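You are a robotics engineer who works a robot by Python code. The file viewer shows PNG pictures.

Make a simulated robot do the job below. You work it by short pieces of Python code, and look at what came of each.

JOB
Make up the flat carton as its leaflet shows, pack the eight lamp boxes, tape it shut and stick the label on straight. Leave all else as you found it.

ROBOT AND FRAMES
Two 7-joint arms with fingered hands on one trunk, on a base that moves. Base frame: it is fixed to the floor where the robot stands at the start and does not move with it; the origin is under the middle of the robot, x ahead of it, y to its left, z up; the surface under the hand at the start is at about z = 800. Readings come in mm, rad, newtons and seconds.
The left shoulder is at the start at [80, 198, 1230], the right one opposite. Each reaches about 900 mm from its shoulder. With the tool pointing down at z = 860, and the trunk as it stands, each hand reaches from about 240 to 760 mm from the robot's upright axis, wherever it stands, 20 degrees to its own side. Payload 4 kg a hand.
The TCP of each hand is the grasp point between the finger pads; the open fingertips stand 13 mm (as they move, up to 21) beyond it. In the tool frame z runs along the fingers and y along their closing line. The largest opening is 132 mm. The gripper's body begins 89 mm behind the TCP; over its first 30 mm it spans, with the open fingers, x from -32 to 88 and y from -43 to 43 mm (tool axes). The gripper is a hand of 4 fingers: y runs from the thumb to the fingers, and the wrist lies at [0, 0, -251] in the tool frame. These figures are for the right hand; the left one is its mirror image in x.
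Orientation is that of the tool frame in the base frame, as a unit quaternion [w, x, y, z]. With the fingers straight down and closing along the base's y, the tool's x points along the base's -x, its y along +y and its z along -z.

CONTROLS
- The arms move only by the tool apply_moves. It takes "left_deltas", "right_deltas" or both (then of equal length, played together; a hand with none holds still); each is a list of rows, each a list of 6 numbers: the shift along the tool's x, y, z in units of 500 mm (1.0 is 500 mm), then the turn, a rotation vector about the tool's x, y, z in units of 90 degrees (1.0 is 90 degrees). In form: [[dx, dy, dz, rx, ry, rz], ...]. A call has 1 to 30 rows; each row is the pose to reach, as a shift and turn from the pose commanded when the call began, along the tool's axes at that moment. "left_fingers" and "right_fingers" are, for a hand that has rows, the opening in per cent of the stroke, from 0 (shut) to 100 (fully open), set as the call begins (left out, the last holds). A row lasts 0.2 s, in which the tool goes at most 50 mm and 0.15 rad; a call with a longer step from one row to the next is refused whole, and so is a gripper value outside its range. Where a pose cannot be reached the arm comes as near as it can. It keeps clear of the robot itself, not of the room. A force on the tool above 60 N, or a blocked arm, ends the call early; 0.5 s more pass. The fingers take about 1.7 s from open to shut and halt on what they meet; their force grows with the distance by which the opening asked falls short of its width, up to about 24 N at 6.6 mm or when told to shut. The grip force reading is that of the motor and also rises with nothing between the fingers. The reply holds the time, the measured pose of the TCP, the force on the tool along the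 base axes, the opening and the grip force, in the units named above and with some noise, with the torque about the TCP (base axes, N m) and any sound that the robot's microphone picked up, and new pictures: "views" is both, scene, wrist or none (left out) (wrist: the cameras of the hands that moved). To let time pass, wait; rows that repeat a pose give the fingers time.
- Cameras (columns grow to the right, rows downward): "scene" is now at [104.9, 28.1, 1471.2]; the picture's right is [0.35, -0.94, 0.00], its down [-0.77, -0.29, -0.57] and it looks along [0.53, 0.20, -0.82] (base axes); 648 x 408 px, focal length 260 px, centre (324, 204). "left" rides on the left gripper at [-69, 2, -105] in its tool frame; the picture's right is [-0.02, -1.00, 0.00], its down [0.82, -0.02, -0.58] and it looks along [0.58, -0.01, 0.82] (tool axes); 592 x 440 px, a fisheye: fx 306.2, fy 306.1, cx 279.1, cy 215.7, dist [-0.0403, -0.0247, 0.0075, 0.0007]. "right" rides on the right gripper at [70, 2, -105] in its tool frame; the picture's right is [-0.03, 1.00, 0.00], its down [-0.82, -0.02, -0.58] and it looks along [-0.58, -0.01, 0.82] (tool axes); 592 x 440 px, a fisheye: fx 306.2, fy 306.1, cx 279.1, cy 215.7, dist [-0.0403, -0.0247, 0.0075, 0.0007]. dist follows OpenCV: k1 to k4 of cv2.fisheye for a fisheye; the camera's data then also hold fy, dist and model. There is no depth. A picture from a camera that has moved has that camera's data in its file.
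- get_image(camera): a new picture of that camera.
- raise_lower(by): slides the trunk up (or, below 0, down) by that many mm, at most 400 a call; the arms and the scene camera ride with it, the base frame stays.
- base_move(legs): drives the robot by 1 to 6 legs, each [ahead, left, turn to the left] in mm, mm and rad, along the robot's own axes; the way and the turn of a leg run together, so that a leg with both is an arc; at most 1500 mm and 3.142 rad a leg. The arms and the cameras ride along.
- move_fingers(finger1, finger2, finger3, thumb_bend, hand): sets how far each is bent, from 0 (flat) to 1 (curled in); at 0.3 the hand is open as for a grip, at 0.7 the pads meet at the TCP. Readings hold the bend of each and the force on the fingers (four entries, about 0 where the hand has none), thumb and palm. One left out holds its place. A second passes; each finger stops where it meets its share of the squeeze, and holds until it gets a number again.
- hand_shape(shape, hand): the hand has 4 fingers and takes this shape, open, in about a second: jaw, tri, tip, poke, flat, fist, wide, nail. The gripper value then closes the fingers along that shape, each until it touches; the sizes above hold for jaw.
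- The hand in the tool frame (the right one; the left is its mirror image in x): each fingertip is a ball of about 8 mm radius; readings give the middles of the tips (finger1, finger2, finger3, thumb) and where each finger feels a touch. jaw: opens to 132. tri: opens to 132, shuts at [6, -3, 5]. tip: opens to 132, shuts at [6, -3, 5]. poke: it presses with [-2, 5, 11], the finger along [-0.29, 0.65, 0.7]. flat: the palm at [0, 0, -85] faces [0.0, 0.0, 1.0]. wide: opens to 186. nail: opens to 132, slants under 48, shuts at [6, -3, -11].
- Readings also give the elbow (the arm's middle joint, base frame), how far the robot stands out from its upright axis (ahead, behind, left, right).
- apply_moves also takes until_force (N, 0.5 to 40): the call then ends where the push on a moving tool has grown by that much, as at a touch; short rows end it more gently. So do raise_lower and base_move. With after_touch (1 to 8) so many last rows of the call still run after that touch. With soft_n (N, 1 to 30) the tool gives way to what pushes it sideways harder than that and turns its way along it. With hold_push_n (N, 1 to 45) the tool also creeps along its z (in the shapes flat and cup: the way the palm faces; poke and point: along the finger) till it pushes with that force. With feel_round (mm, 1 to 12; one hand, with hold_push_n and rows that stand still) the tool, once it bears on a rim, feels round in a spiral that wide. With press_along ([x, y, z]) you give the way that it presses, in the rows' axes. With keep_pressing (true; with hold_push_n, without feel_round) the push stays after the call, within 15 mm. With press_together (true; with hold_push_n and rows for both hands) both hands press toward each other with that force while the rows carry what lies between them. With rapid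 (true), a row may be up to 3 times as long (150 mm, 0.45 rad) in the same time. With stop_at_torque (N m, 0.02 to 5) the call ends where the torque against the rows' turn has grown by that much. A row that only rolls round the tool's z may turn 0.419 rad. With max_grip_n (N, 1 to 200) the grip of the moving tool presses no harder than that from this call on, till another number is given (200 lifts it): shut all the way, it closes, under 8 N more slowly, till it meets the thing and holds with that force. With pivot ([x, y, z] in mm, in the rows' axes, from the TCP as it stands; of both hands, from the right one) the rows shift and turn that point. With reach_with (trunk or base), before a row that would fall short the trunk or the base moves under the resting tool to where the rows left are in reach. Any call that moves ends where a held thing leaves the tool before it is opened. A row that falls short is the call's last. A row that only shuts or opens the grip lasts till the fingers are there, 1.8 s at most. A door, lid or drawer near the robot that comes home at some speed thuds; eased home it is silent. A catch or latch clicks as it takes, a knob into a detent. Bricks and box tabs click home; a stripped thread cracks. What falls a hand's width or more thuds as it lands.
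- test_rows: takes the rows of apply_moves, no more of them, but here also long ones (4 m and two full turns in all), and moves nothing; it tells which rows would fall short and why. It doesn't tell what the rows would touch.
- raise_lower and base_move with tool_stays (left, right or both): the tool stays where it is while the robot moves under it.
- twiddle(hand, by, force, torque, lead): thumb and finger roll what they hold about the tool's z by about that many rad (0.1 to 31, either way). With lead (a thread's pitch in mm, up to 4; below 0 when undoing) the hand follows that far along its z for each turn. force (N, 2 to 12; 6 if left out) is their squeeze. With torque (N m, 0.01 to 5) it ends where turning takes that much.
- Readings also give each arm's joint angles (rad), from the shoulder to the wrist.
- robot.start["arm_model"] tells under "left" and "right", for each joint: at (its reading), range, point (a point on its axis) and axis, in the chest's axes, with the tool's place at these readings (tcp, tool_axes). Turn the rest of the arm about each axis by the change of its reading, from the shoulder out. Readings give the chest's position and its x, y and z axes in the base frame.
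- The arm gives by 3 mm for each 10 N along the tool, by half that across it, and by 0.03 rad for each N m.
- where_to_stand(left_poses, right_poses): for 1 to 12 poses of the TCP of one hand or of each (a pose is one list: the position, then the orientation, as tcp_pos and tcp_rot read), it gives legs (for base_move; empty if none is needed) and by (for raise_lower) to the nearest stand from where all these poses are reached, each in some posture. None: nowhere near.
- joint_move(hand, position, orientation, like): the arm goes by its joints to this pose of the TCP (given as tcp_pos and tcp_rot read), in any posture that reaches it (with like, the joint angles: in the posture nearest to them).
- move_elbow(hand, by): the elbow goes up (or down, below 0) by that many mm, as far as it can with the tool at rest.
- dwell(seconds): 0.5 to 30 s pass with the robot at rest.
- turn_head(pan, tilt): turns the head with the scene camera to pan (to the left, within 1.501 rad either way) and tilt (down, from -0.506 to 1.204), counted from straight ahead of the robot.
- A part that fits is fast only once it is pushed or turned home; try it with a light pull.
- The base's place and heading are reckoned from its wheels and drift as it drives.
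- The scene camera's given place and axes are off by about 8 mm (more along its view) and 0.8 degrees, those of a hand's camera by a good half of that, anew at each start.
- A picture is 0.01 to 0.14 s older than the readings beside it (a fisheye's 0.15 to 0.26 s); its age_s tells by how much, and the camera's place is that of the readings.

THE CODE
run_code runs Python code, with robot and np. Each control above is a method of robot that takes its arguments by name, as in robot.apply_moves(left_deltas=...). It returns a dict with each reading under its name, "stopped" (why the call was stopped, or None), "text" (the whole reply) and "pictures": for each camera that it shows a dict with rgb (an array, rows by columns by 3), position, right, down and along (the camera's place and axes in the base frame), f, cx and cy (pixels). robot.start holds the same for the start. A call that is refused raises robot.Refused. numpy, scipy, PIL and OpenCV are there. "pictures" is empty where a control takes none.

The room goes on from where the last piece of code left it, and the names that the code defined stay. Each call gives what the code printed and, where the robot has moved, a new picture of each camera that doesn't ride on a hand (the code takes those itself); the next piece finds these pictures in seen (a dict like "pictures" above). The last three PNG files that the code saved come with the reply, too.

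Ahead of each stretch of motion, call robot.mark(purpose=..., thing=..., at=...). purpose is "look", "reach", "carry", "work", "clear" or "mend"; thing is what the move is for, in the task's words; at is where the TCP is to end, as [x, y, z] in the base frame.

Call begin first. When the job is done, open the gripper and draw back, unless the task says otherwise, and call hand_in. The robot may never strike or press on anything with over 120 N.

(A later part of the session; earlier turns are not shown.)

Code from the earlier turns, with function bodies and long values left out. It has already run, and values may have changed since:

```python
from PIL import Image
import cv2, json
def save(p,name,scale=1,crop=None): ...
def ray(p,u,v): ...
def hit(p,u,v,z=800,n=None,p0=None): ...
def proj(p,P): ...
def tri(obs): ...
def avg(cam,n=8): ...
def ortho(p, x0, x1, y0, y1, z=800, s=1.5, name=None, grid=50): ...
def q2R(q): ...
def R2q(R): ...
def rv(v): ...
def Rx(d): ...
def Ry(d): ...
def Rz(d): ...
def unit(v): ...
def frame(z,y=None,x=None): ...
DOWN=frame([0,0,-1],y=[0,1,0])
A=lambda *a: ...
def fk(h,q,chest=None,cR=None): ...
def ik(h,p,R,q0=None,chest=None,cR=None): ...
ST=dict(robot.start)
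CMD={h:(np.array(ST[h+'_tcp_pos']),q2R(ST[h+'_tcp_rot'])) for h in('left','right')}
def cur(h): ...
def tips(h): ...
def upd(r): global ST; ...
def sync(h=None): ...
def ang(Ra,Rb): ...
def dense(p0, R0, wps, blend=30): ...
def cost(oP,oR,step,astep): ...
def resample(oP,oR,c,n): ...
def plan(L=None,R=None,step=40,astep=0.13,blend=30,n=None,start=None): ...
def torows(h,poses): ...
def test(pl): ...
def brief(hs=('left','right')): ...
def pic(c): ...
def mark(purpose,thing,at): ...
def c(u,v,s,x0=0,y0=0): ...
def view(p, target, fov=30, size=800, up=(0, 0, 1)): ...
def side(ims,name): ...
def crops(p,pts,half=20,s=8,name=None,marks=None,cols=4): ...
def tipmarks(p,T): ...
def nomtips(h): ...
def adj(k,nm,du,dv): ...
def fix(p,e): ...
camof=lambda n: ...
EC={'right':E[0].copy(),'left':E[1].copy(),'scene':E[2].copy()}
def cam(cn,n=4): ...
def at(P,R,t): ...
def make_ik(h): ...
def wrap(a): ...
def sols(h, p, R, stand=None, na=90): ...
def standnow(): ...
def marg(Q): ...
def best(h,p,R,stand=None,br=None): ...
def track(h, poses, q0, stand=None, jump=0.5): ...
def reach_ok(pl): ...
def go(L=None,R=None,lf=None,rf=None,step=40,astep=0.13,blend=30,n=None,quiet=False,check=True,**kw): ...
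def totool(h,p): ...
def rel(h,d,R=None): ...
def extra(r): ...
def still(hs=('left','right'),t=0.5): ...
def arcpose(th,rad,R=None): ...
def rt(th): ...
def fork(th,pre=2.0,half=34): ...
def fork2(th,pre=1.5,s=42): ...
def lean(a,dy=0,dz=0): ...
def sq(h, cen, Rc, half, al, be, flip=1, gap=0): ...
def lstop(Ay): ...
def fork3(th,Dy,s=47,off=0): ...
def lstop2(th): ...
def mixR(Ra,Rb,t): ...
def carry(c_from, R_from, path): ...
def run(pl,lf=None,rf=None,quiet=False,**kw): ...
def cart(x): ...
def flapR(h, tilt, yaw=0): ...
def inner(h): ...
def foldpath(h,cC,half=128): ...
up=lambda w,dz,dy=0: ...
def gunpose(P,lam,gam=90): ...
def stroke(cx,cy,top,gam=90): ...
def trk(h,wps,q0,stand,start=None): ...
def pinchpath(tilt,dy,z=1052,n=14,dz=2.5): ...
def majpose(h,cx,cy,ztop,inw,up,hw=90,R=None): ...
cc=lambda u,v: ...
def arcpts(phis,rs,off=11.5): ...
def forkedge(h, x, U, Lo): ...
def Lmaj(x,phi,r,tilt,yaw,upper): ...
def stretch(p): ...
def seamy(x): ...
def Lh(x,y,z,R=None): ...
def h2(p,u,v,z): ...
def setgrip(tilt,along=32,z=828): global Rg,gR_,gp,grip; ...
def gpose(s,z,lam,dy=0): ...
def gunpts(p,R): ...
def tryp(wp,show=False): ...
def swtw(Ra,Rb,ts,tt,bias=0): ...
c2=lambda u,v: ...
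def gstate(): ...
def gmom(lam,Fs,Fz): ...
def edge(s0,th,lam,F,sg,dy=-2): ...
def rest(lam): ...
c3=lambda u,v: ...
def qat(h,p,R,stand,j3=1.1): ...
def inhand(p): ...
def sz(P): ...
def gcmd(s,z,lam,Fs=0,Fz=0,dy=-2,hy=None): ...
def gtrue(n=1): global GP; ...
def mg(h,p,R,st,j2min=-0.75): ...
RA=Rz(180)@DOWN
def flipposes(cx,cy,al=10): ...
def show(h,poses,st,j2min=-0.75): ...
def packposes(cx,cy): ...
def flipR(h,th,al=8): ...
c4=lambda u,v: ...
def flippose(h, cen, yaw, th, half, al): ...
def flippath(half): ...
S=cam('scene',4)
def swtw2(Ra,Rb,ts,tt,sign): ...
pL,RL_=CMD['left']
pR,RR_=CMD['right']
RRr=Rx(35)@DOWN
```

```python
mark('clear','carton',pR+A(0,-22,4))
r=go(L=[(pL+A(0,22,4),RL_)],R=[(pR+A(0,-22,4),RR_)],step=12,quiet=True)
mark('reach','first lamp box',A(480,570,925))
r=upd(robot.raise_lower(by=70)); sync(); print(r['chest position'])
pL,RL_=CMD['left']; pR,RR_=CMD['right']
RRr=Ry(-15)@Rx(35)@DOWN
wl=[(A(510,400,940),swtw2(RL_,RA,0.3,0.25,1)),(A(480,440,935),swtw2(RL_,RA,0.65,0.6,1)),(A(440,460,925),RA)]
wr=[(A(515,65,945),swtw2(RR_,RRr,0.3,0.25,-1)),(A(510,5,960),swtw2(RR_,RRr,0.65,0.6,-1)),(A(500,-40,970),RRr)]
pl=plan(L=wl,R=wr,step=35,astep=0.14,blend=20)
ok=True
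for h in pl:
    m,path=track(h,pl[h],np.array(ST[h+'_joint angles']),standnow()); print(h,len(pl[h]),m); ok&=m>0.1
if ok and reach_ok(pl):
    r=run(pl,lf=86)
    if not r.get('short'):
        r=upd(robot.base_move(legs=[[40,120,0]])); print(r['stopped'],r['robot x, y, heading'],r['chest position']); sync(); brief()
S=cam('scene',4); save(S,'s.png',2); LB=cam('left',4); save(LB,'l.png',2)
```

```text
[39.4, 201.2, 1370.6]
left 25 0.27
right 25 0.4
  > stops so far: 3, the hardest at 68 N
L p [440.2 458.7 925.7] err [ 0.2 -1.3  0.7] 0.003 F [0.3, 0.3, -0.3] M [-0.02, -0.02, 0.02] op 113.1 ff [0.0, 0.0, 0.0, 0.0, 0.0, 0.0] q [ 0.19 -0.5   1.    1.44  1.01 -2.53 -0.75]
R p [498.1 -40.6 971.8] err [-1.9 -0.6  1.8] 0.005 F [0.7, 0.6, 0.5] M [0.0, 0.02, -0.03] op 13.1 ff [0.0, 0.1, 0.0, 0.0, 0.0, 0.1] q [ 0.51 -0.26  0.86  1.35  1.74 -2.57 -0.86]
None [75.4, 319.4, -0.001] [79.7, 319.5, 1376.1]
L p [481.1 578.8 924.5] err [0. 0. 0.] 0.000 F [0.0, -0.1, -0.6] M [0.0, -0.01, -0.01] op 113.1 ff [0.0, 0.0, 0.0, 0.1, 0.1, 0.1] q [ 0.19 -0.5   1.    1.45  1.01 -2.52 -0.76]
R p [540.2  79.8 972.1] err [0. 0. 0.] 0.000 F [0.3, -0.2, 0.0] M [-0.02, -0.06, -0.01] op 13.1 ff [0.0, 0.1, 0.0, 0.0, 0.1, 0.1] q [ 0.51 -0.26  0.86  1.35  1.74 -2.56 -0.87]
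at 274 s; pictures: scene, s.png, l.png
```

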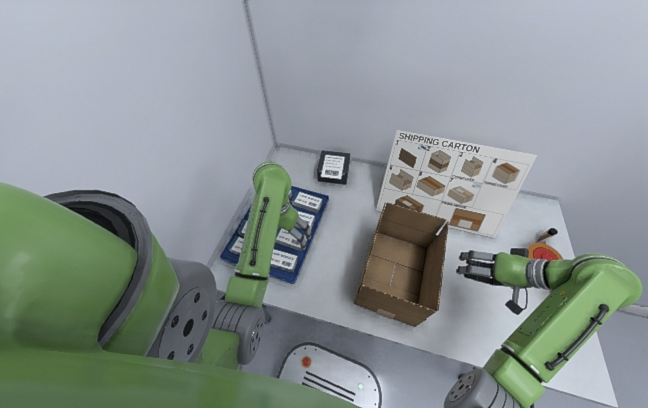

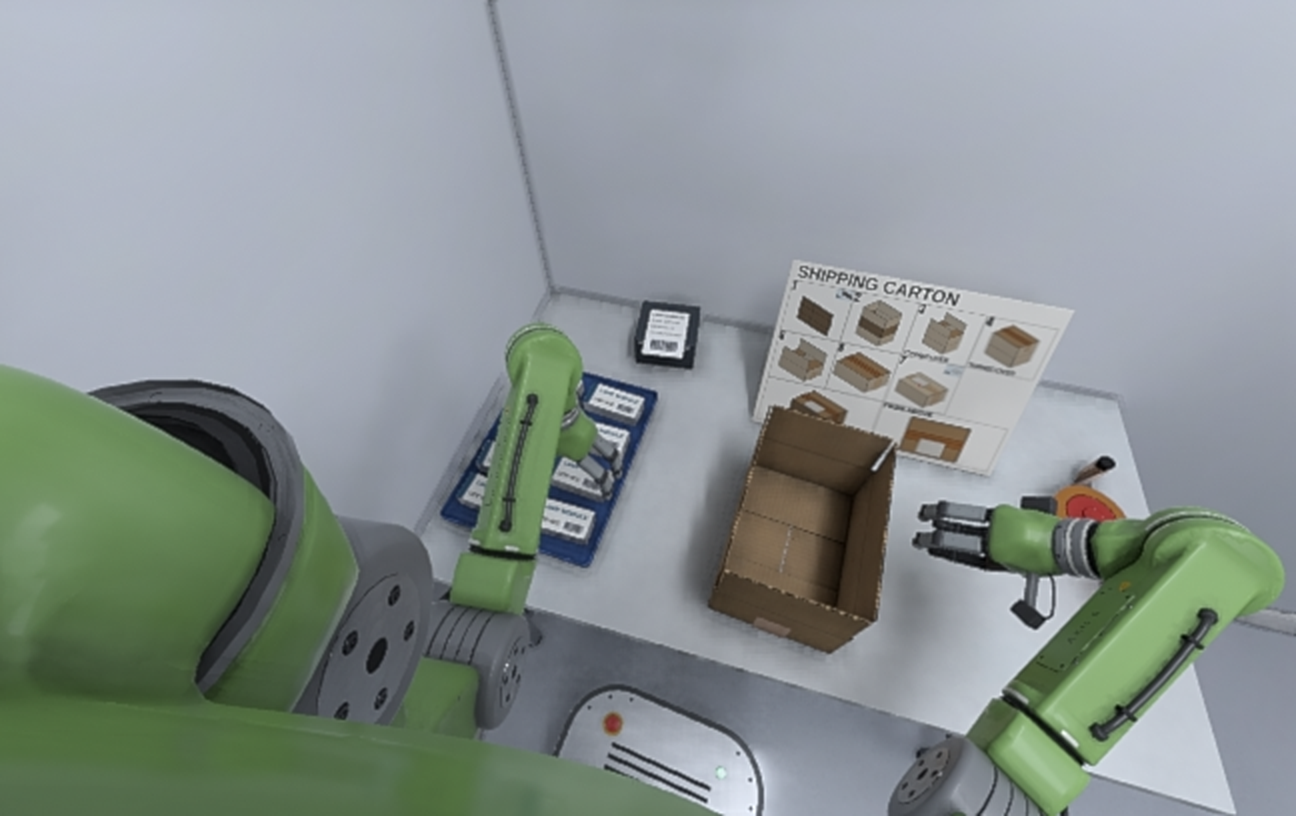

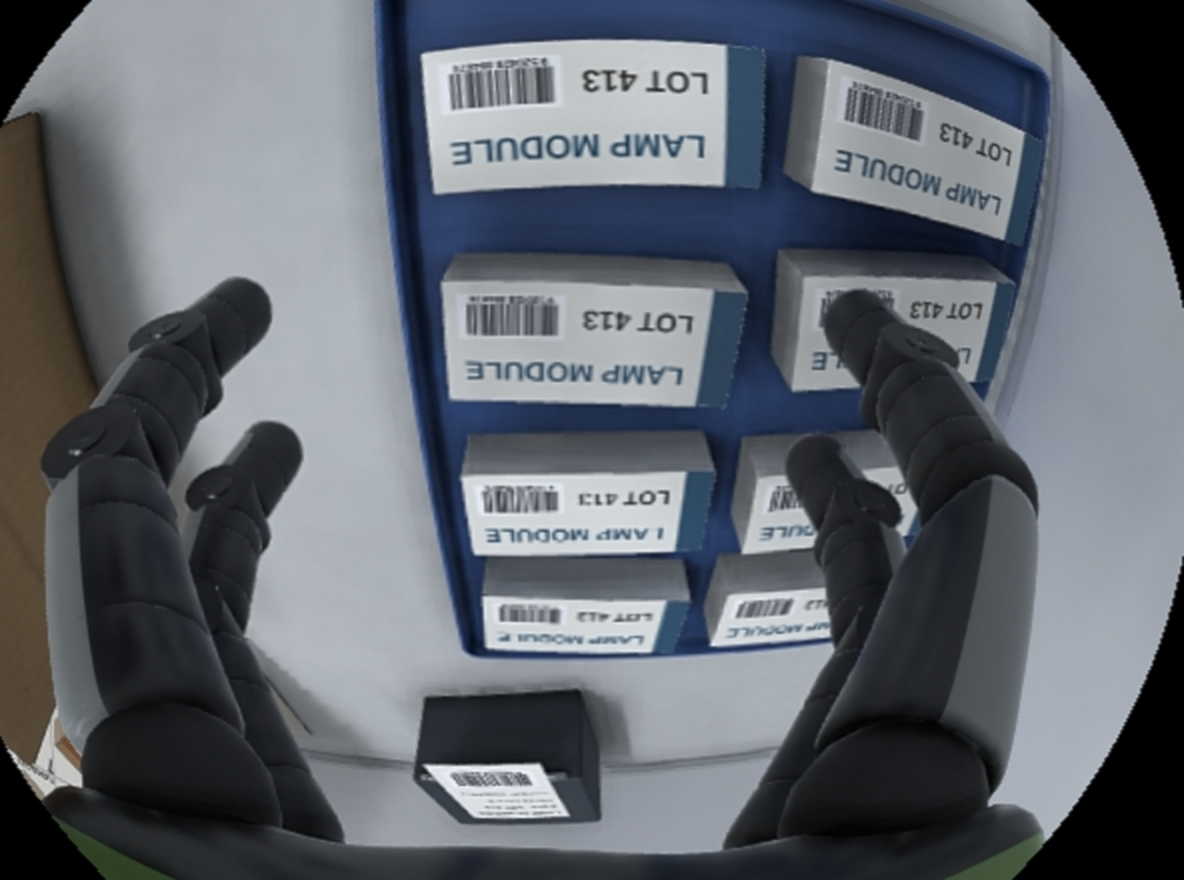

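```python
H=lambda u,v,z: hit(LB,u/2-.25,v/2-.25,z=z)
for zf in(802,804):
  for (ut,vt),(ub,vb) in[((442,281),(457,254)),((746,293),(729,264)),((462,474),(469,435)),((714,472),(705,432)),((483,596),(487,558)),((812,191),(784,176)),((829,60),(797,58)),((793,390),(772,325))]:
    b=H(ub,vb,zf); o=np.asarray(LB['position']); r_=ray(LB,ut/2-.25,vt/2-.25); t=((b-o)[:2]@r_[:2])/(r_[:2]@r_[:2]); print(zf,b.round(1),(o+t*r_).round(1))
ortho(LB,380,740,510,800,z=835,s=3,name='o1.png',grid=20)
save(S,'s.png',7,(210,140,370,295))
```

```text
802 [493.4 542.9 802. ] [493.2 542.3 831.5]
802 [493.3 649.3 802. ] [493.9 648.6 830.5]
802 [579.8 543.5 802. ] [579.9 544.  829.8]
802 [574.8 651.4 802. ] [575.4 650.1 830.3]
802 [662.  547.6 802. ] [662.  547.9 828.8]
802 [454.2 667.  802. ] [453.2 667.5 830.1]
802 [405.3 667.4 802. ] [404.8 667.3 832.2]
802 [518.8 672.5 802. ] [522.8 667.5 847.8]
804 [492.8 543.2 804. ] [492.5 542.7 833.3]
804 [492.6 648.7 804. ] [493.2 648.  832.2]
804 [578.3 543.9 804. ] [578.4 544.3 831.5]
804 [573.4 650.8 804. ] [573.9 649.5 832.1]
804 [659.8 548.  804. ] [659.8 548.2 830.6]
804 [453.9 666.3 804. ] [452.9 666.7 831.9]
804 [405.4 666.6 804. ] [404.9 666.6 834. ]
804 [517.9 671.7 804. ] [521.9 666.7 849.4]
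at 274 s; pictures: o1.png, s.png
```

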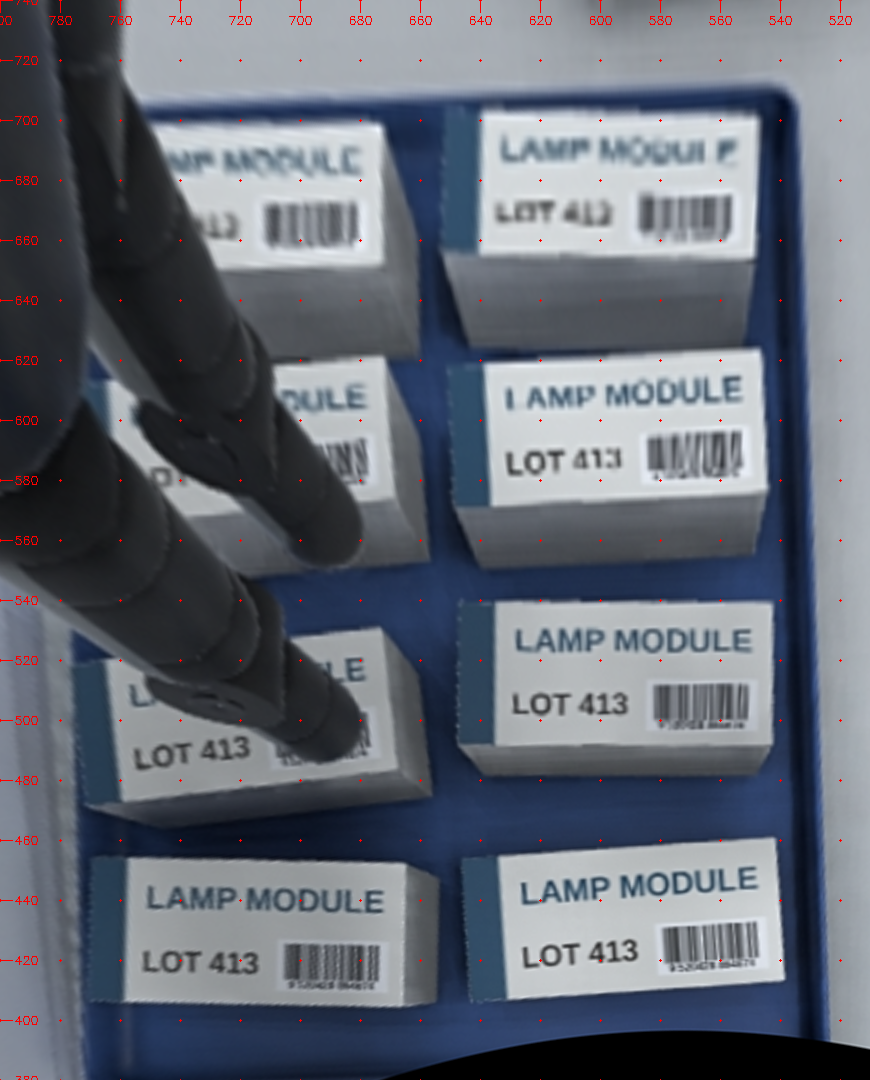

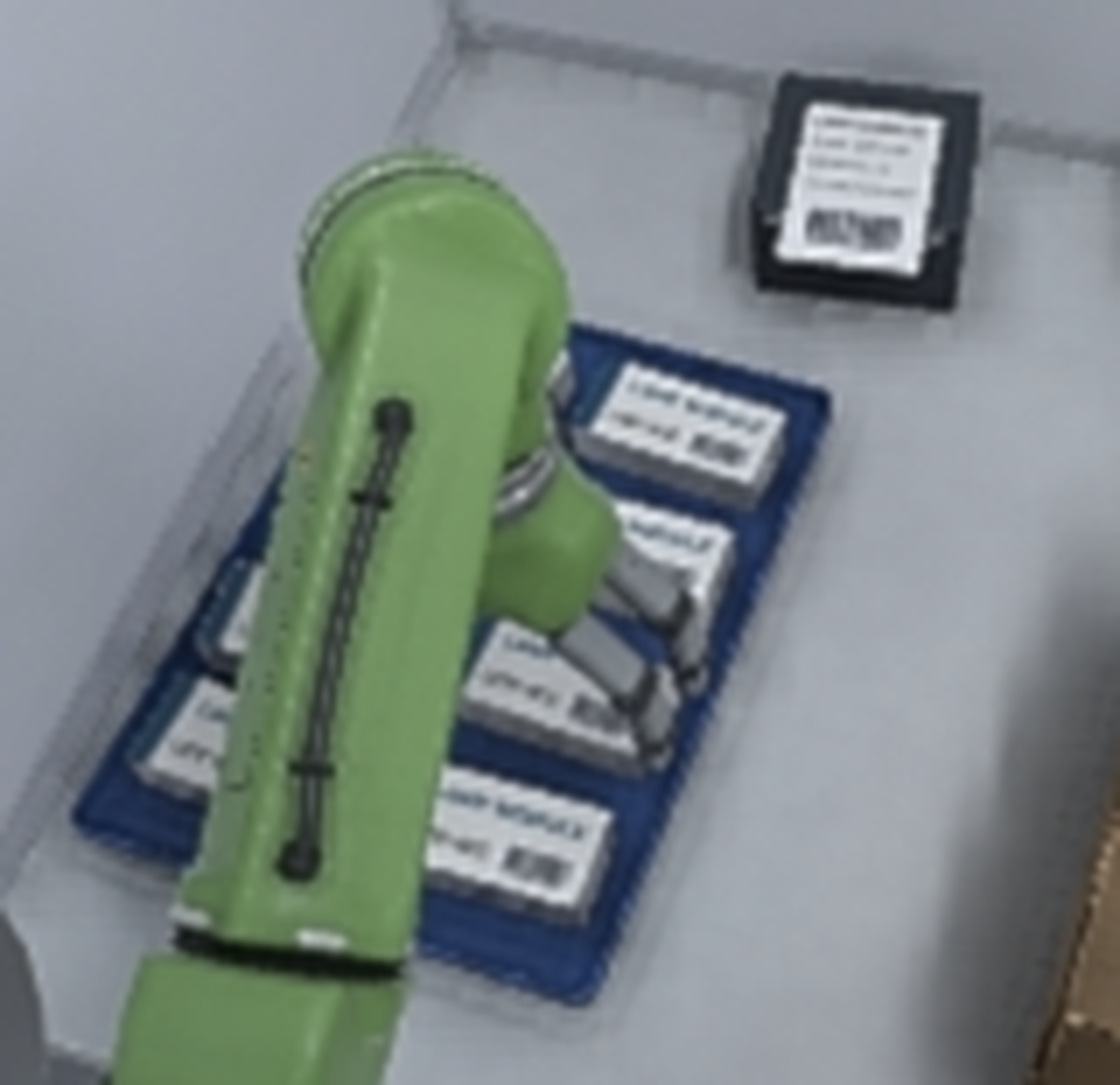

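```python
S=cam('scene',6); save(S,'s.png',8,(345,195,460,335))
```

```text
at 274 s; pictures: s.png
```

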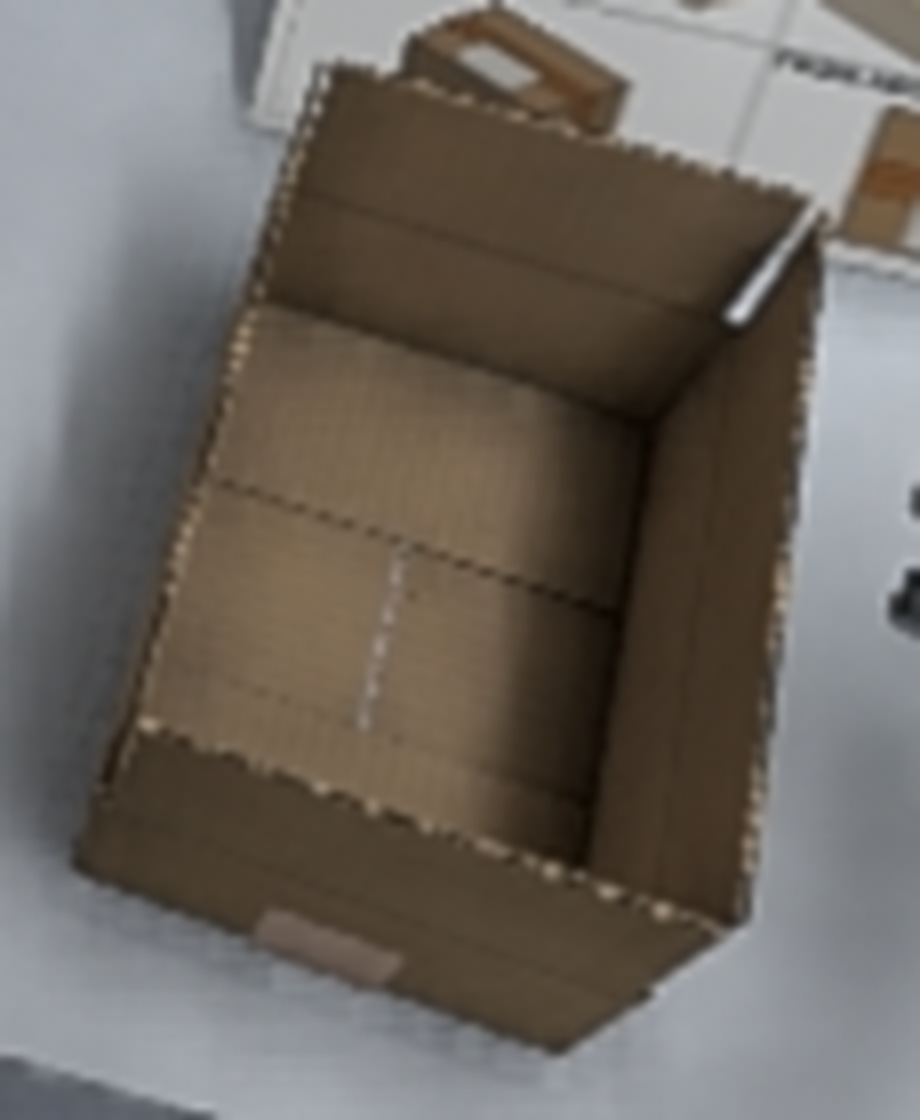

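```python
c5=lambda u,v: c(u,v,8,345,195)
for nm,uv,z in [('top FL',(322,62),991),('top FR long',(822,215),991),('top FR short',(803,192),989),('top NL',(132,708),991),('top NR long',(742,915),991),('top NR short',(720,928),989),('near flap mid',(430,828),989),('far flap mid',(570,130),989),('left mid',(215,440),991),('right mid',(785,580),991),
  ('floor FR',(650,425),806.5),('floor FL',(262,303),806.5),('flap edge far',(402,547),805),('flap edge near',(364,730),806),('floor R',(592,860),806.5),('bot NL',(76,866),800.5),('bot NR',(560,1053),800.5),('crease NR',(652,996),899),('crease FR',(735,323),899)]:
    print(nm,hit(S,*c5(*uv),z=z).round(1))
```

```text
top FL [653.9 327.4 991. ]
top FR long [651.8 146.4 991. ]
top FR short [660.7 153.1 989. ]
top NL [395.9 326.5 991. ]
top NR long [400.4 144.4 991. ]
top NR short [395.2 149.4 989. ]
near flap mid [393.4 233.6 989. ]
far flap mid [657.8 235.6 989. ]
left mid [491.4 325.5 991. ]
right mid [508.7 143.9 991. ]
floor FR [657.  148.1 806.5]
floor FL [655.7 318.3 806.5]
flap edge far [565.5 236.  805. ]
flap edge near [484.8 234.4 806. ]
floor R [466.7 142.7 806.5]
bot NL [396.8 325.2 800.5]
bot NR [396.4 141.4 800.5]
crease NR [397.4 140.2 899. ]
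crease FR [658.4 145.1 899. ]
at 274 s; pictures: none, as the robot has not moved
```

```python
KC=A(526,234.7,0); KY=0.5; ZB=832
def patch(p,x,y,yw,z=ZB,hw=(30,60),s=3):
    a,b=np.meshgrid((np.arange(2*hw[0]*s)+.5)/s-hw[0],(np.arange(2*hw[1]*s)+.5)/s-hw[1],indexing='ij')
    P=A(x,y,z)+(-a[...,None])*(Rz(yw)@A(1,0,0))+(-b[...,None])*(Rz(yw)@A(0,1,0))
    uv=proj(p,P).astype(np.float32); return cv2.remap(p['rgb'],uv[...,0],uv[...,1],cv2.INTER_CUBIC)
k_=(1029-832)/(1029-835); o_=np.asarray(LB['position'])
BX=[[*(o_[:2]+(A(x,y,0)[:2]-o_[:2])*k_),w_] for x,y,w_ in[(433.7,592.6,3.8),(515.8,595,-0.2),(597.5,597.5,2.7),(679,600,-1),(429.3,717.8,-0.9),(501.5,722,6),(594,722.5,4.3),(675,724.5,1)]]
def drawb(p,b,z=ZB):
    im=patch(p,*b,z=z).copy(); cv2.rectangle(im,(7*3,6*3),(113*3,54*3),(255,0,0),1); return im
TM=cv2.cvtColor(patch(LB,*BX[1],hw=(22,51)),cv2.COLOR_RGB2GRAY).astype(np.float32)
from scipy.optimize import minimize
def fitbox(p,b,z=ZB,rng=4):
    T=cv2.GaussianBlur(TM,(0,0),3); T=(T-T.mean())/T.std()
    def f(v):
        I=cv2.GaussianBlur(cv2.cvtColor(patch(p,*v,z=z,hw=(22,51)),cv2.COLOR_RGB2GRAY).astype(np.float32),(0,0),3); return -float((((I-I.mean())/(I.std()+1e-6))*T).mean())
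    c0=min(([b[0]+i,b[1]+j,b[2]] for i in range(-rng,rng+1,2) for j in range(-rng,rng+1,2)),key=f)
    r_=minimize(f,c0,method='Nelder-Mead',options=dict(initial_simplex=np.array(c0)+np.vstack([np.zeros(3),np.eye(3)*1.5]),xatol=0.05,fatol=1e-4)); return r_.x.round(1),round(-r_.fun,2)
for i,b in enumerate(BX): print(i,np.round(b,1),fitbox(LB,b))
ims=[drawb(LB,b) for b in BX]; Image.fromarray(np.vstack([np.hstack([ims[7-i],ims[3-i]]) for i in range(4)])).save('b.png')
```

```text
0 [434.  592.8   3.8] (array([434. , 592.7,   3.7]), np.float64(0.98))
1 [517.3 595.2  -0.2] (array([517.3, 595.2,  -0.2]), np.float64(1.0))
2 [600.3 597.7   2.7] (array([600.6, 597.8,   2.9]), np.float64(0.98))
3 [683.1 600.3  -1. ] (array([683.4, 600.4,  -1.2]), np.float64(0.98))
4 [429.5 719.9  -0.9] (array([429.8, 720.3,  -1.4]), np.float64(0.97))
5 [502.8 724.2   6. ] (array([502.5, 725.4,   8.4]), np.float64(0.43))
6 [596.7 724.7   4.3] (array([594.2, 732.4,   4.8]), np.float64(0.36))
7 [679.  726.7   1. ] (array([680.1, 725.8,  -0.4]), np.float64(0.49))
at 274 s; pictures: b.png
```

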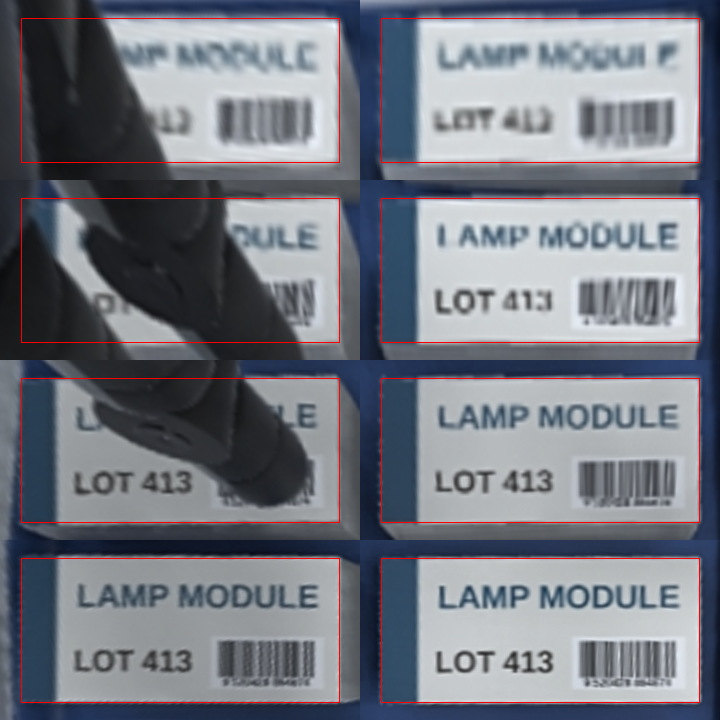

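```python
def bpose(b,z,dy=-1.0,off=None):
    R=Rz(b[2])@RA; return (A(b[0],b[1],z)+Rz(b[2])@A(0,dy,0)+(0 if off is None else off),R)
mark('reach','lamp box 1',bpose(BX[1],832)[0])
r=go(L=[bpose(BX[1],862)],step=30)
LH=cam('left',3); save(LH,'l.png',2)
for z in(830,832,834): print(z,[fitbox(LH,BX[i],z=z) for i in(1,2)],fitbox(LB,BX[1],z=z))
print(np.round(LH['position'],1),tips('left').round(1))
```

```text
> stops so far: 3, the hardest at 68 N
L p [515.2 593.8 862.8] err [-2.1 -0.4  0.8] 0.010 F [0.4, 0.1, -0.2] M [-0.02, -0.01, -0.01] op 113.1 ff [0.1, 0.0, 0.0, 0.0, 0.0, 0.0] q [ 0.21 -0.28  0.74  1.33  0.81 -2.26 -0.98]
830 [(array([520.8, 596. ,  -1.1]), np.float64(0.95)), (array([603.4, 597.8,   1.8]), np.float64(0.98))] (array([518.4, 595.5,  -0.2]), np.float64(1.0))
832 [(array([519.8, 595.8,  -1.1]), np.float64(0.94)), (array([601.2, 597.6,   1.7]), np.float64(0.97))] (array([517.3, 595.2,  -0.2]), np.float64(1.0))
834 [(array([518.8, 595.7,  -1.1]), np.float64(0.92)), (array([598.9, 597.5,   1.8]), np.float64(0.94))] (array([516.3, 595. ,  -0.2]), np.float64(1.0))
[453.5 595.2 964.2] [[496.4 530.2 857.6]
 [533.1 528.5 857.3]
 [533.5 659.1 858.1]
 [496.1 659.6 857.8]]
at 275 s; pictures: scene, l.png
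```

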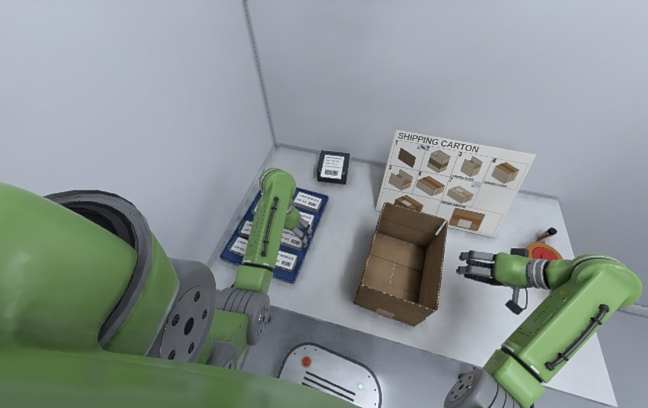

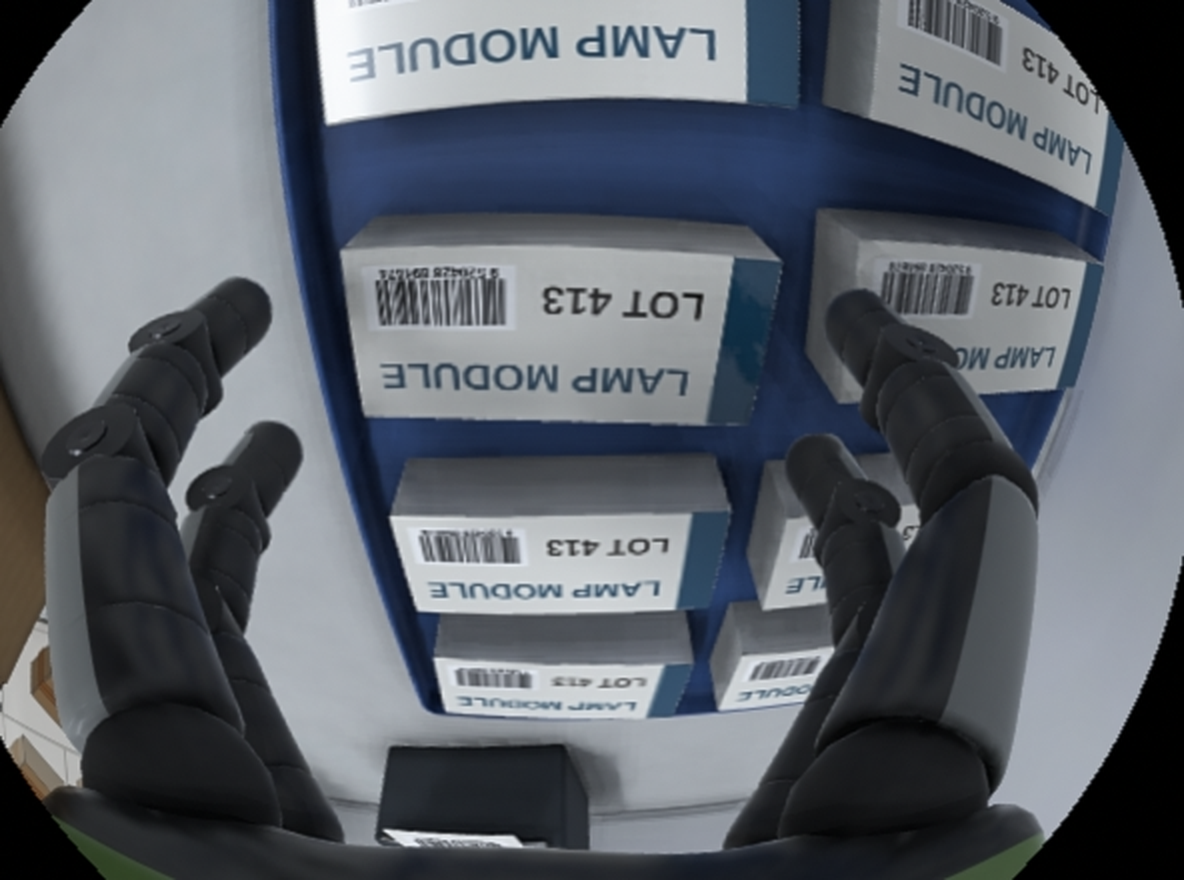

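```python
def hh(p,u,v,z): return hit(p,u/2-.25,v/2-.25,z=z)
for z in(826,829,832):
    a=[hh(LH,*uv,z) for uv in[(342,252),(782,262),(365,417),(751,424)]]; b=[hh(LB,*uv,z) for uv in[(442,281),(746,293),(449,399),(727,407)]]
    print(z,[round(float(np.linalg.norm(q[0]-q[1])+np.linalg.norm(q[2]-q[3]))/2,1) for q in(a,b)],[round(float(np.linalg.norm(q[0]-q[2])+np.linalg.norm(q[1]-q[3]))/2,1) for q in(a,b)],np.mean(a,0).round(1),np.mean(b,0).round(1))
for z in(812,816,820): print('rim',z,hh(LH,300,260,z).round(1),hh(LB,404,300,z).round(1))
import time
def meanpose(h,n=6):
    P=[]
    for i in range(n):
        r=robot.get_image(camera=h); P.append(r[h+'_tcp_pos'] if h+'_tcp_pos' in r else [np.nan]*3)
    return np.array(P)
print(meanpose('left'))
```

```text
826 [109.0, 109.7] [48.9, 49.6] [522.7 596.7 826. ] [520.3 595.8 826. ]
829 [106.6, 108.1] [47.8, 48.9] [521.2 596.7 829. ] [518.8 595.6 829. ]
832 [104.2, 106.4] [46.8, 48.1] [519.7 596.7 832. ] [517.2 595.3 832. ]
rim 812 [503.7 524.2 812. ] [508.6 522.8 812. ]
rim 816 [502.3 526.1 816. ] [506.9 523.9 816. ]
rim 820 [501. 528. 820.] [505.2 525.  820. ]
[[nan nan nan]
 [nan nan nan]
 [nan nan nan]
 [nan nan nan]
 [nan nan nan]
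 [nan nan nan]]
at 275 s; pictures: none, as the robot has not moved
```

```python
T=tips('left'); uv=proj(LH,T); rad=[306*8.5/np.linalg.norm(t-LH['position']) for t in T]
crops(LH,uv,half=28,s=6,name='c.png',marks=[[(u,v,r_)] for (u,v),r_ in zip(uv,rad)])
print(EC)
```

```text
{'right': array([-1.15977363,  5.11663732, -6.08853816, -0.00386917, -0.00200541,  0.00496057]), 'left': array([ 3.77932242,  2.00454499,  6.22901841, -0.00447658, -0.00177606, -0.00139703]), 'scene': array([  2.17014635,   5.26853678, -10.22088839,  -0.00086422,  -0.0019095 ,  -0.00664072])}
at 275 s; pictures: c.png
```

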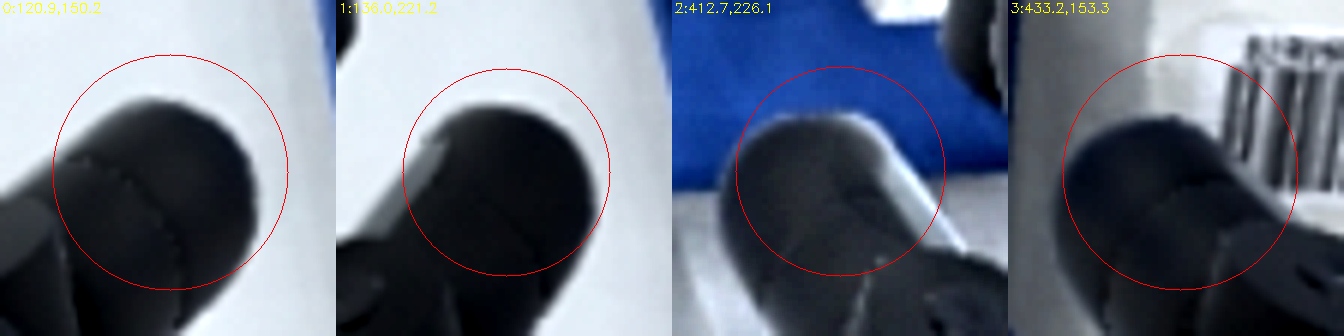

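```python
b=[520,597.3,-0.8]
r=go(L=[bpose(b,850,0,A(1.5,0,0)),bpose(b,829,0,A(1.5,0,0))],step=8,blend=3,until_force=5)
LH2=cam('left',2); save(LH2,'l.png',2); print(tips('left').round(1))
```

```text
> left_touch: [-, [18.8, 69.6, 14.1], -, -]
  > stops so far: 3, the hardest at 68 N
L p [520.4 595.4 830.8] err [-1.1 -1.9  1.8] 0.005 F [-0.1, 1.1, 1.7] M [-0.12, -0.01, 0.0] op 113.1 ff [0.0, 1.5, 0.1, 0.0, 0.1, 0.0] q [ 0.22 -0.22  0.65  1.29  0.73 -2.12 -1.07]
[[501.1 531.9 825.8]
 [537.8 530.  825.6]
 [539.3 660.6 825.9]
 [501.9 661.4 825.5]]
at 277 s; pictures: scene, l.png
```

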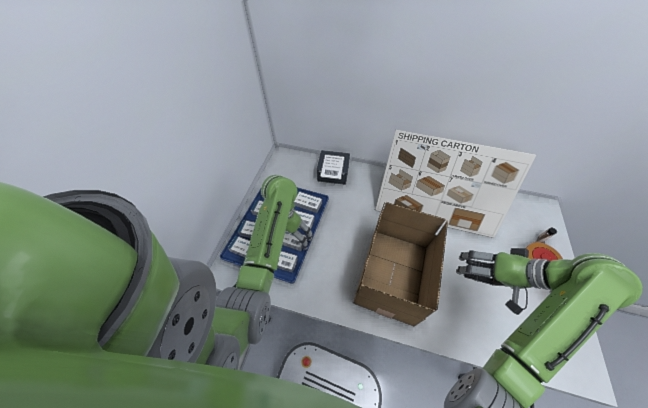

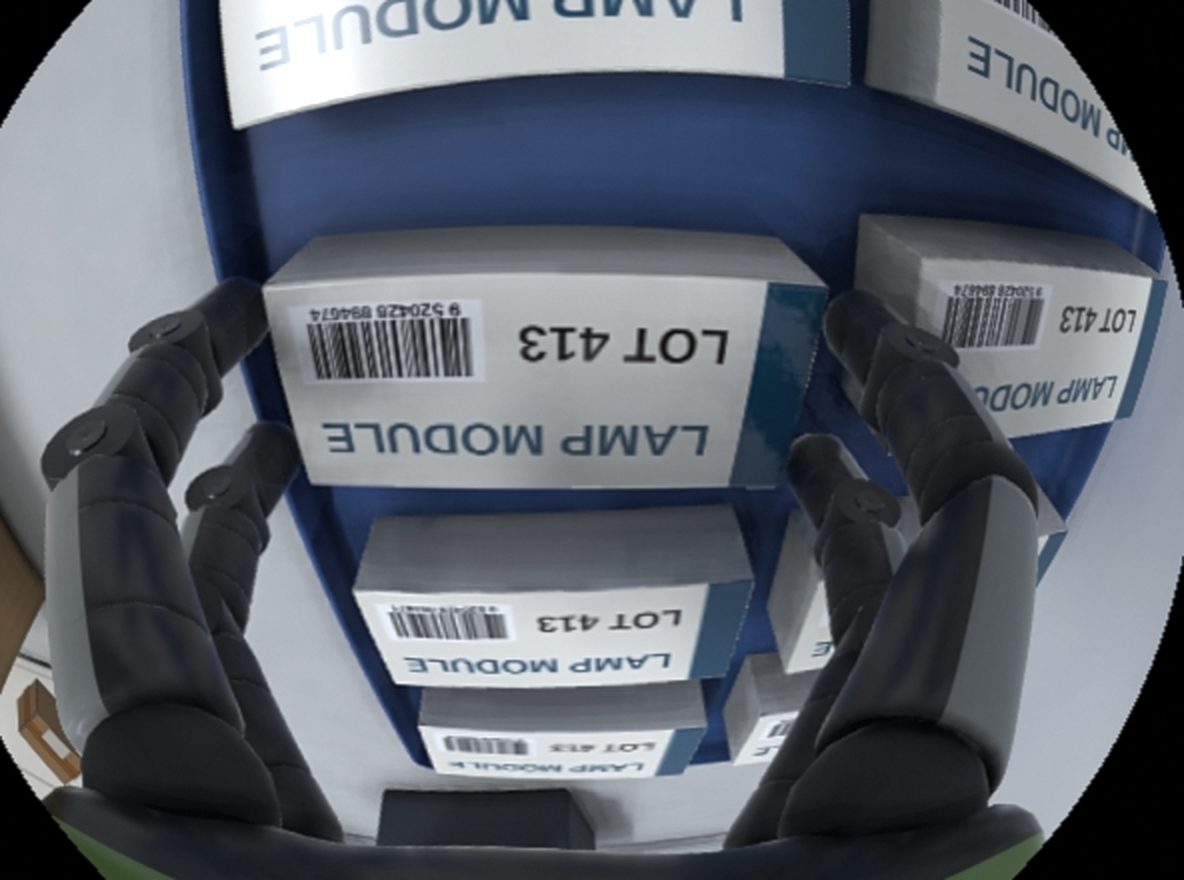

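```python
r=go(L=[CMD['left']],lf=0,max_grip_n=12)
print(np.array(ST['left_fingertips']),ST['left_grasp_force'])
LH3=cam('left',2); save(LH3,'l.png',2)
```

```text
> left_mean force: [-0.14, -0.14, 0.65]
  > left_touch: [[-19.0, 51.4, 5.1], [17.4, 50.0, 6.0], [17.8, -53.6, 4.9], [-18.3, -53.2, 4.2]]
  > right_mean force: [-0.23, -0.14, 0.06]
  > stops so far: 3, the hardest at 68 N
L p [520.8 594.3 830.3] err [-0.7 -3.   1.3] 0.006 F [-0.2, -0.5, 1.0] M [-0.05, -0.01, 0.0] op 101.0 ff [9.0, 7.7, 8.9, 0.1, 8.0, 0.1] q [ 0.22 -0.22  0.65  1.29  0.73 -2.12 -1.08]
[[-18.8  55.9   5.5]
 [ 17.3  55.7   6.5]
 [ 18.  -58.9   5.1]
 [-19.  -59.1   5.8]] 11.8
at 278 s; pictures: scene, l.png
```

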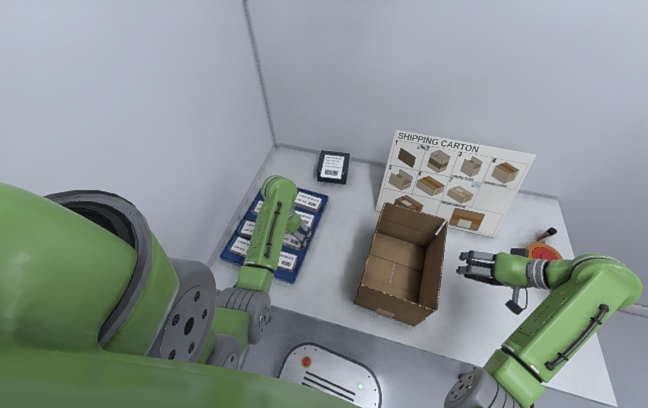

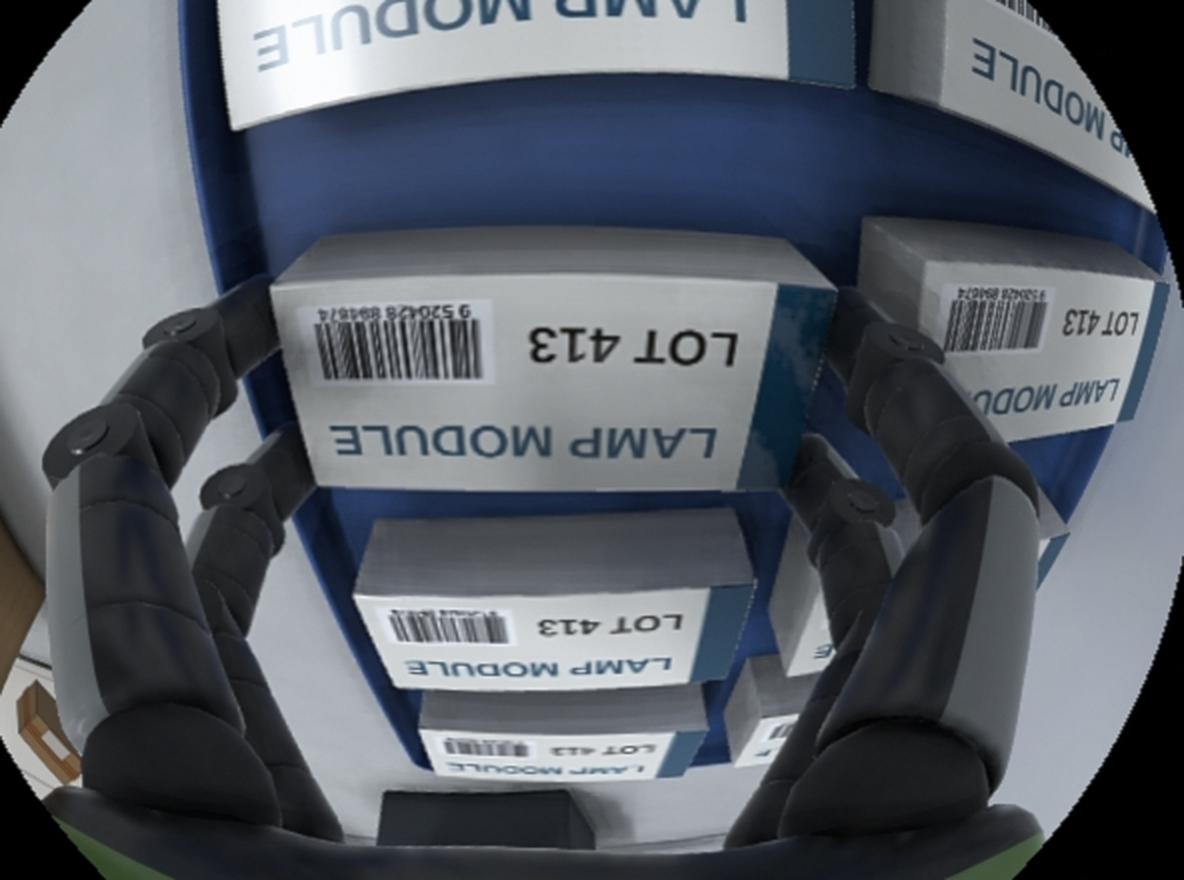

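```python
RK=Rz(KY)@RA
def kpos(dx,z,dy=0): return KC+Rz(KY)@A(dx,dy,0)+A(0,0,z)
def topath(p0,R0,dx,zend,dxtop=None):
    dxt=np.clip(dx,30,70) if dxtop is None else dxtop; T=Ry(-12)@RK; pt=kpos(dxt,1042)
    pm=A(0.35*p0[0]+0.65*pt[0],KC[1]+185,1042)
    return [(p0+A(0,0,45),R0),(pm,T),(pt,T),(kpos(dxt,985),Ry(-7)@RK),(kpos(dx,925),RK),(kpos(dx,zend),RK)]
def clear_ok(pl):
    w=99
    for p,R in pl['left']:
        dy=p[1]-KC[1]
        if 14<dy<92+72: w=min(w,p[2]-33-991)
    return round(w,1)
p0,R0=CMD['left']
pl=plan(L=topath(p0,R0,79,845),step=42,blend=45); print(len(pl['left']),clear_ok(pl),track('left',pl['left'],np.array(ST['left_joint angles']),standnow())[0],reach_ok(pl))
for p,R in pl['left']: print(p.round(),end=' ')
```

```text
16 15.3 0.29 True
[523. 593. 869.] [529. 568. 901.] [537. 539. 929.] [545. 510. 957.] [553. 481. 984.] [ 561.  451. 1012.] [ 569.  418. 1034.] [ 576.  378. 1042.] [ 582.  337. 1042.] [ 587.  297. 1042.] [ 593.  256. 1039.] [ 596.  235. 1009.] [599. 235. 968.] [604. 235. 927.] [605. 235. 886.] [605. 235. 845.]
at 278 s; pictures: scene
```

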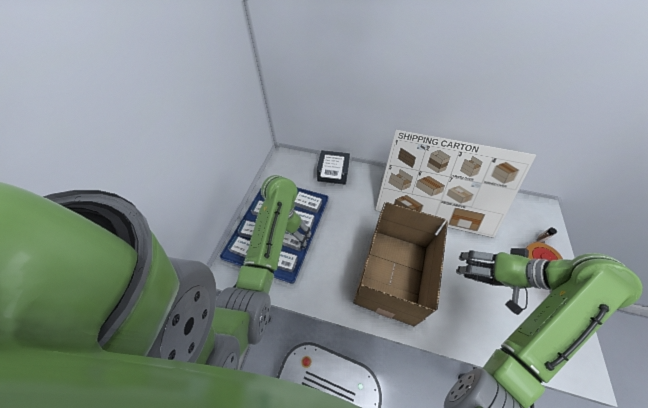

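```python
def uprows(p0,R0,dx):
    dxt=float(np.clip(dx,30,70)); T=Ry(-12)@RK; pt=kpos(dxt,1042); pm=A(0.35*p0[0]+0.65*pt[0],KC[1]+185,1042)
    s=(p0+A(0,0,12),R0)
    rows=[s]+plan(L=[(p0+A(0,0,50),R0),(pm,T),(kpos(dxt,1042,10),T)],start={'left':s},step=42,blend=40)['left']
    return rows+[(kpos(dxt,1030),Ry(-10)@RK)]
def downrows(s,dx,zend):
    dxt=float(np.clip(dx,30,70))
    return plan(L=[(kpos(dxt,985),Ry(-7)@RK),(kpos(dx,925),RK),(kpos(dx,zend),RK)],start={'left':s},step=35,blend=20)['left']
mark('carry','lamp box 1 into the carton',kpos(79,833))
rows=uprows(p0,R0,79); r=run({'left':rows})
LC=cam('left',2); save(LC,'l.png',2)
```

```text
> left_touch: [[-18.8, 51.8, 4.8], [19.1, 49.3, 5.3], [18.4, -53.0, 4.4], [-19.8, -53.1, 4.1]]
  > stops so far: 3, the hardest at 68 N
L p [ 597.5  231.5 1031.1] err [ 1.5 -3.8  1.1] 0.002 F [0.0, -0.3, -1.2] M [-0.02, -0.04, 0.0] op 98.4 ff [10.5, 10.3, 11.0, 0.0, 9.7, 0.0] q [-0.62  0.16  1.01  0.86  0.81 -2.41 -0.06]
at 282 s; pictures: scene, l.png
```

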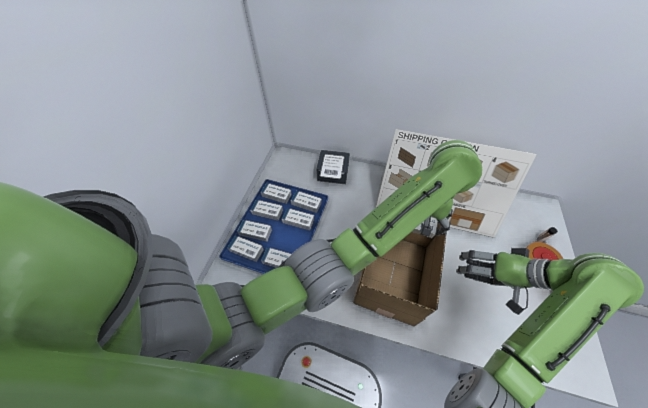

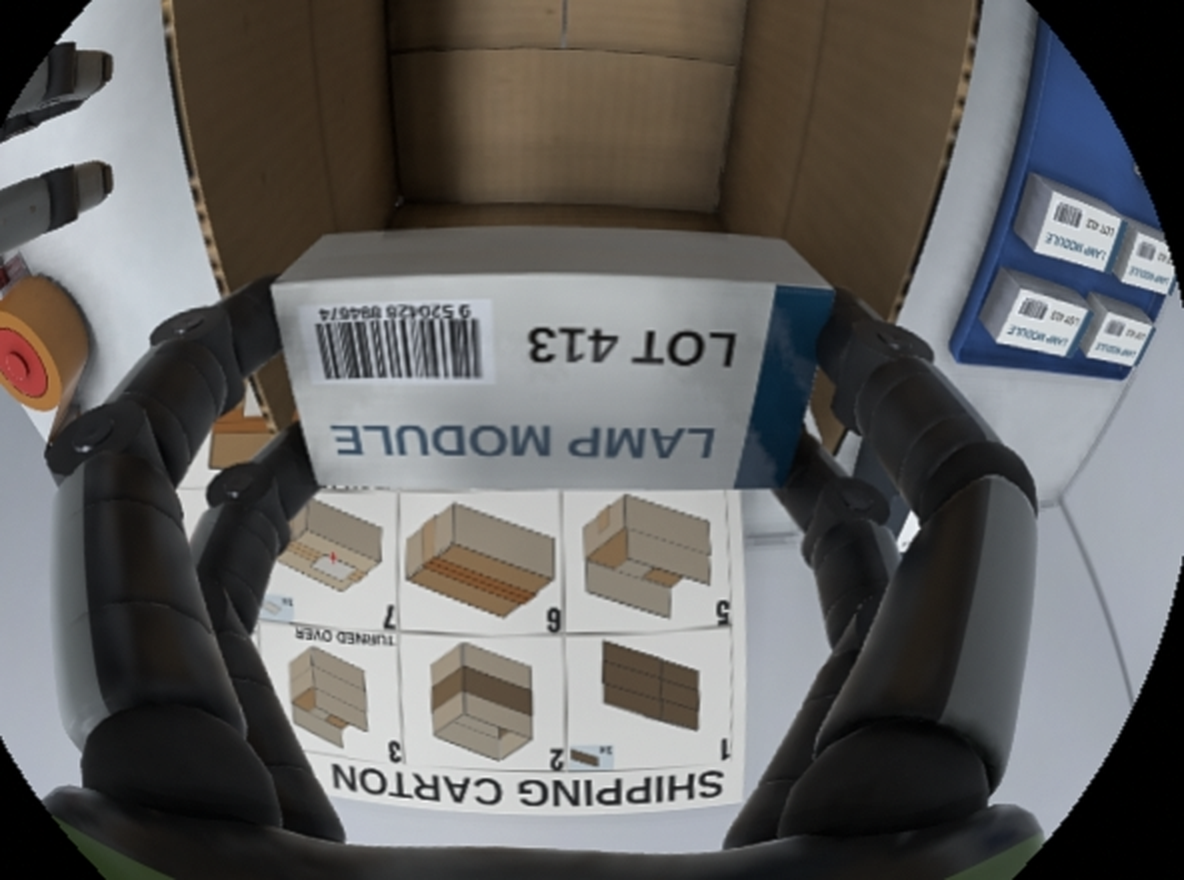

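```python
for nm,uv,z in[('R flap',(170,20),991),('R flap',(205,220),991),('L flap',(975,10),991),('L flap',(915,310),991),('floor FR',(399,205),806.5),('floor FL',(718,213),806.5),('flap edge',(564,49),806)]:
    print(nm,hh(LC,*uv,z).round(1))
LC=cam('left',8); Lf1=LC
v=view(LC,hit(LC,270,300,n=A(1,0,0),p0=A(860,0,0)),fov=62,size=1200); save(v,'v.png')
```

```text
R flap [516.5 141.7 991. ]
R flap [574. 142. 991.]
L flap [504.1 328.3 991. ]
L flap [595.  335.6 991. ]
floor FR [657.2 145.2 806.5]
floor FL [655.8 325.4 806.5]
flap edge [566.5 234.8 806. ]
at 282 s; pictures: v.png
```

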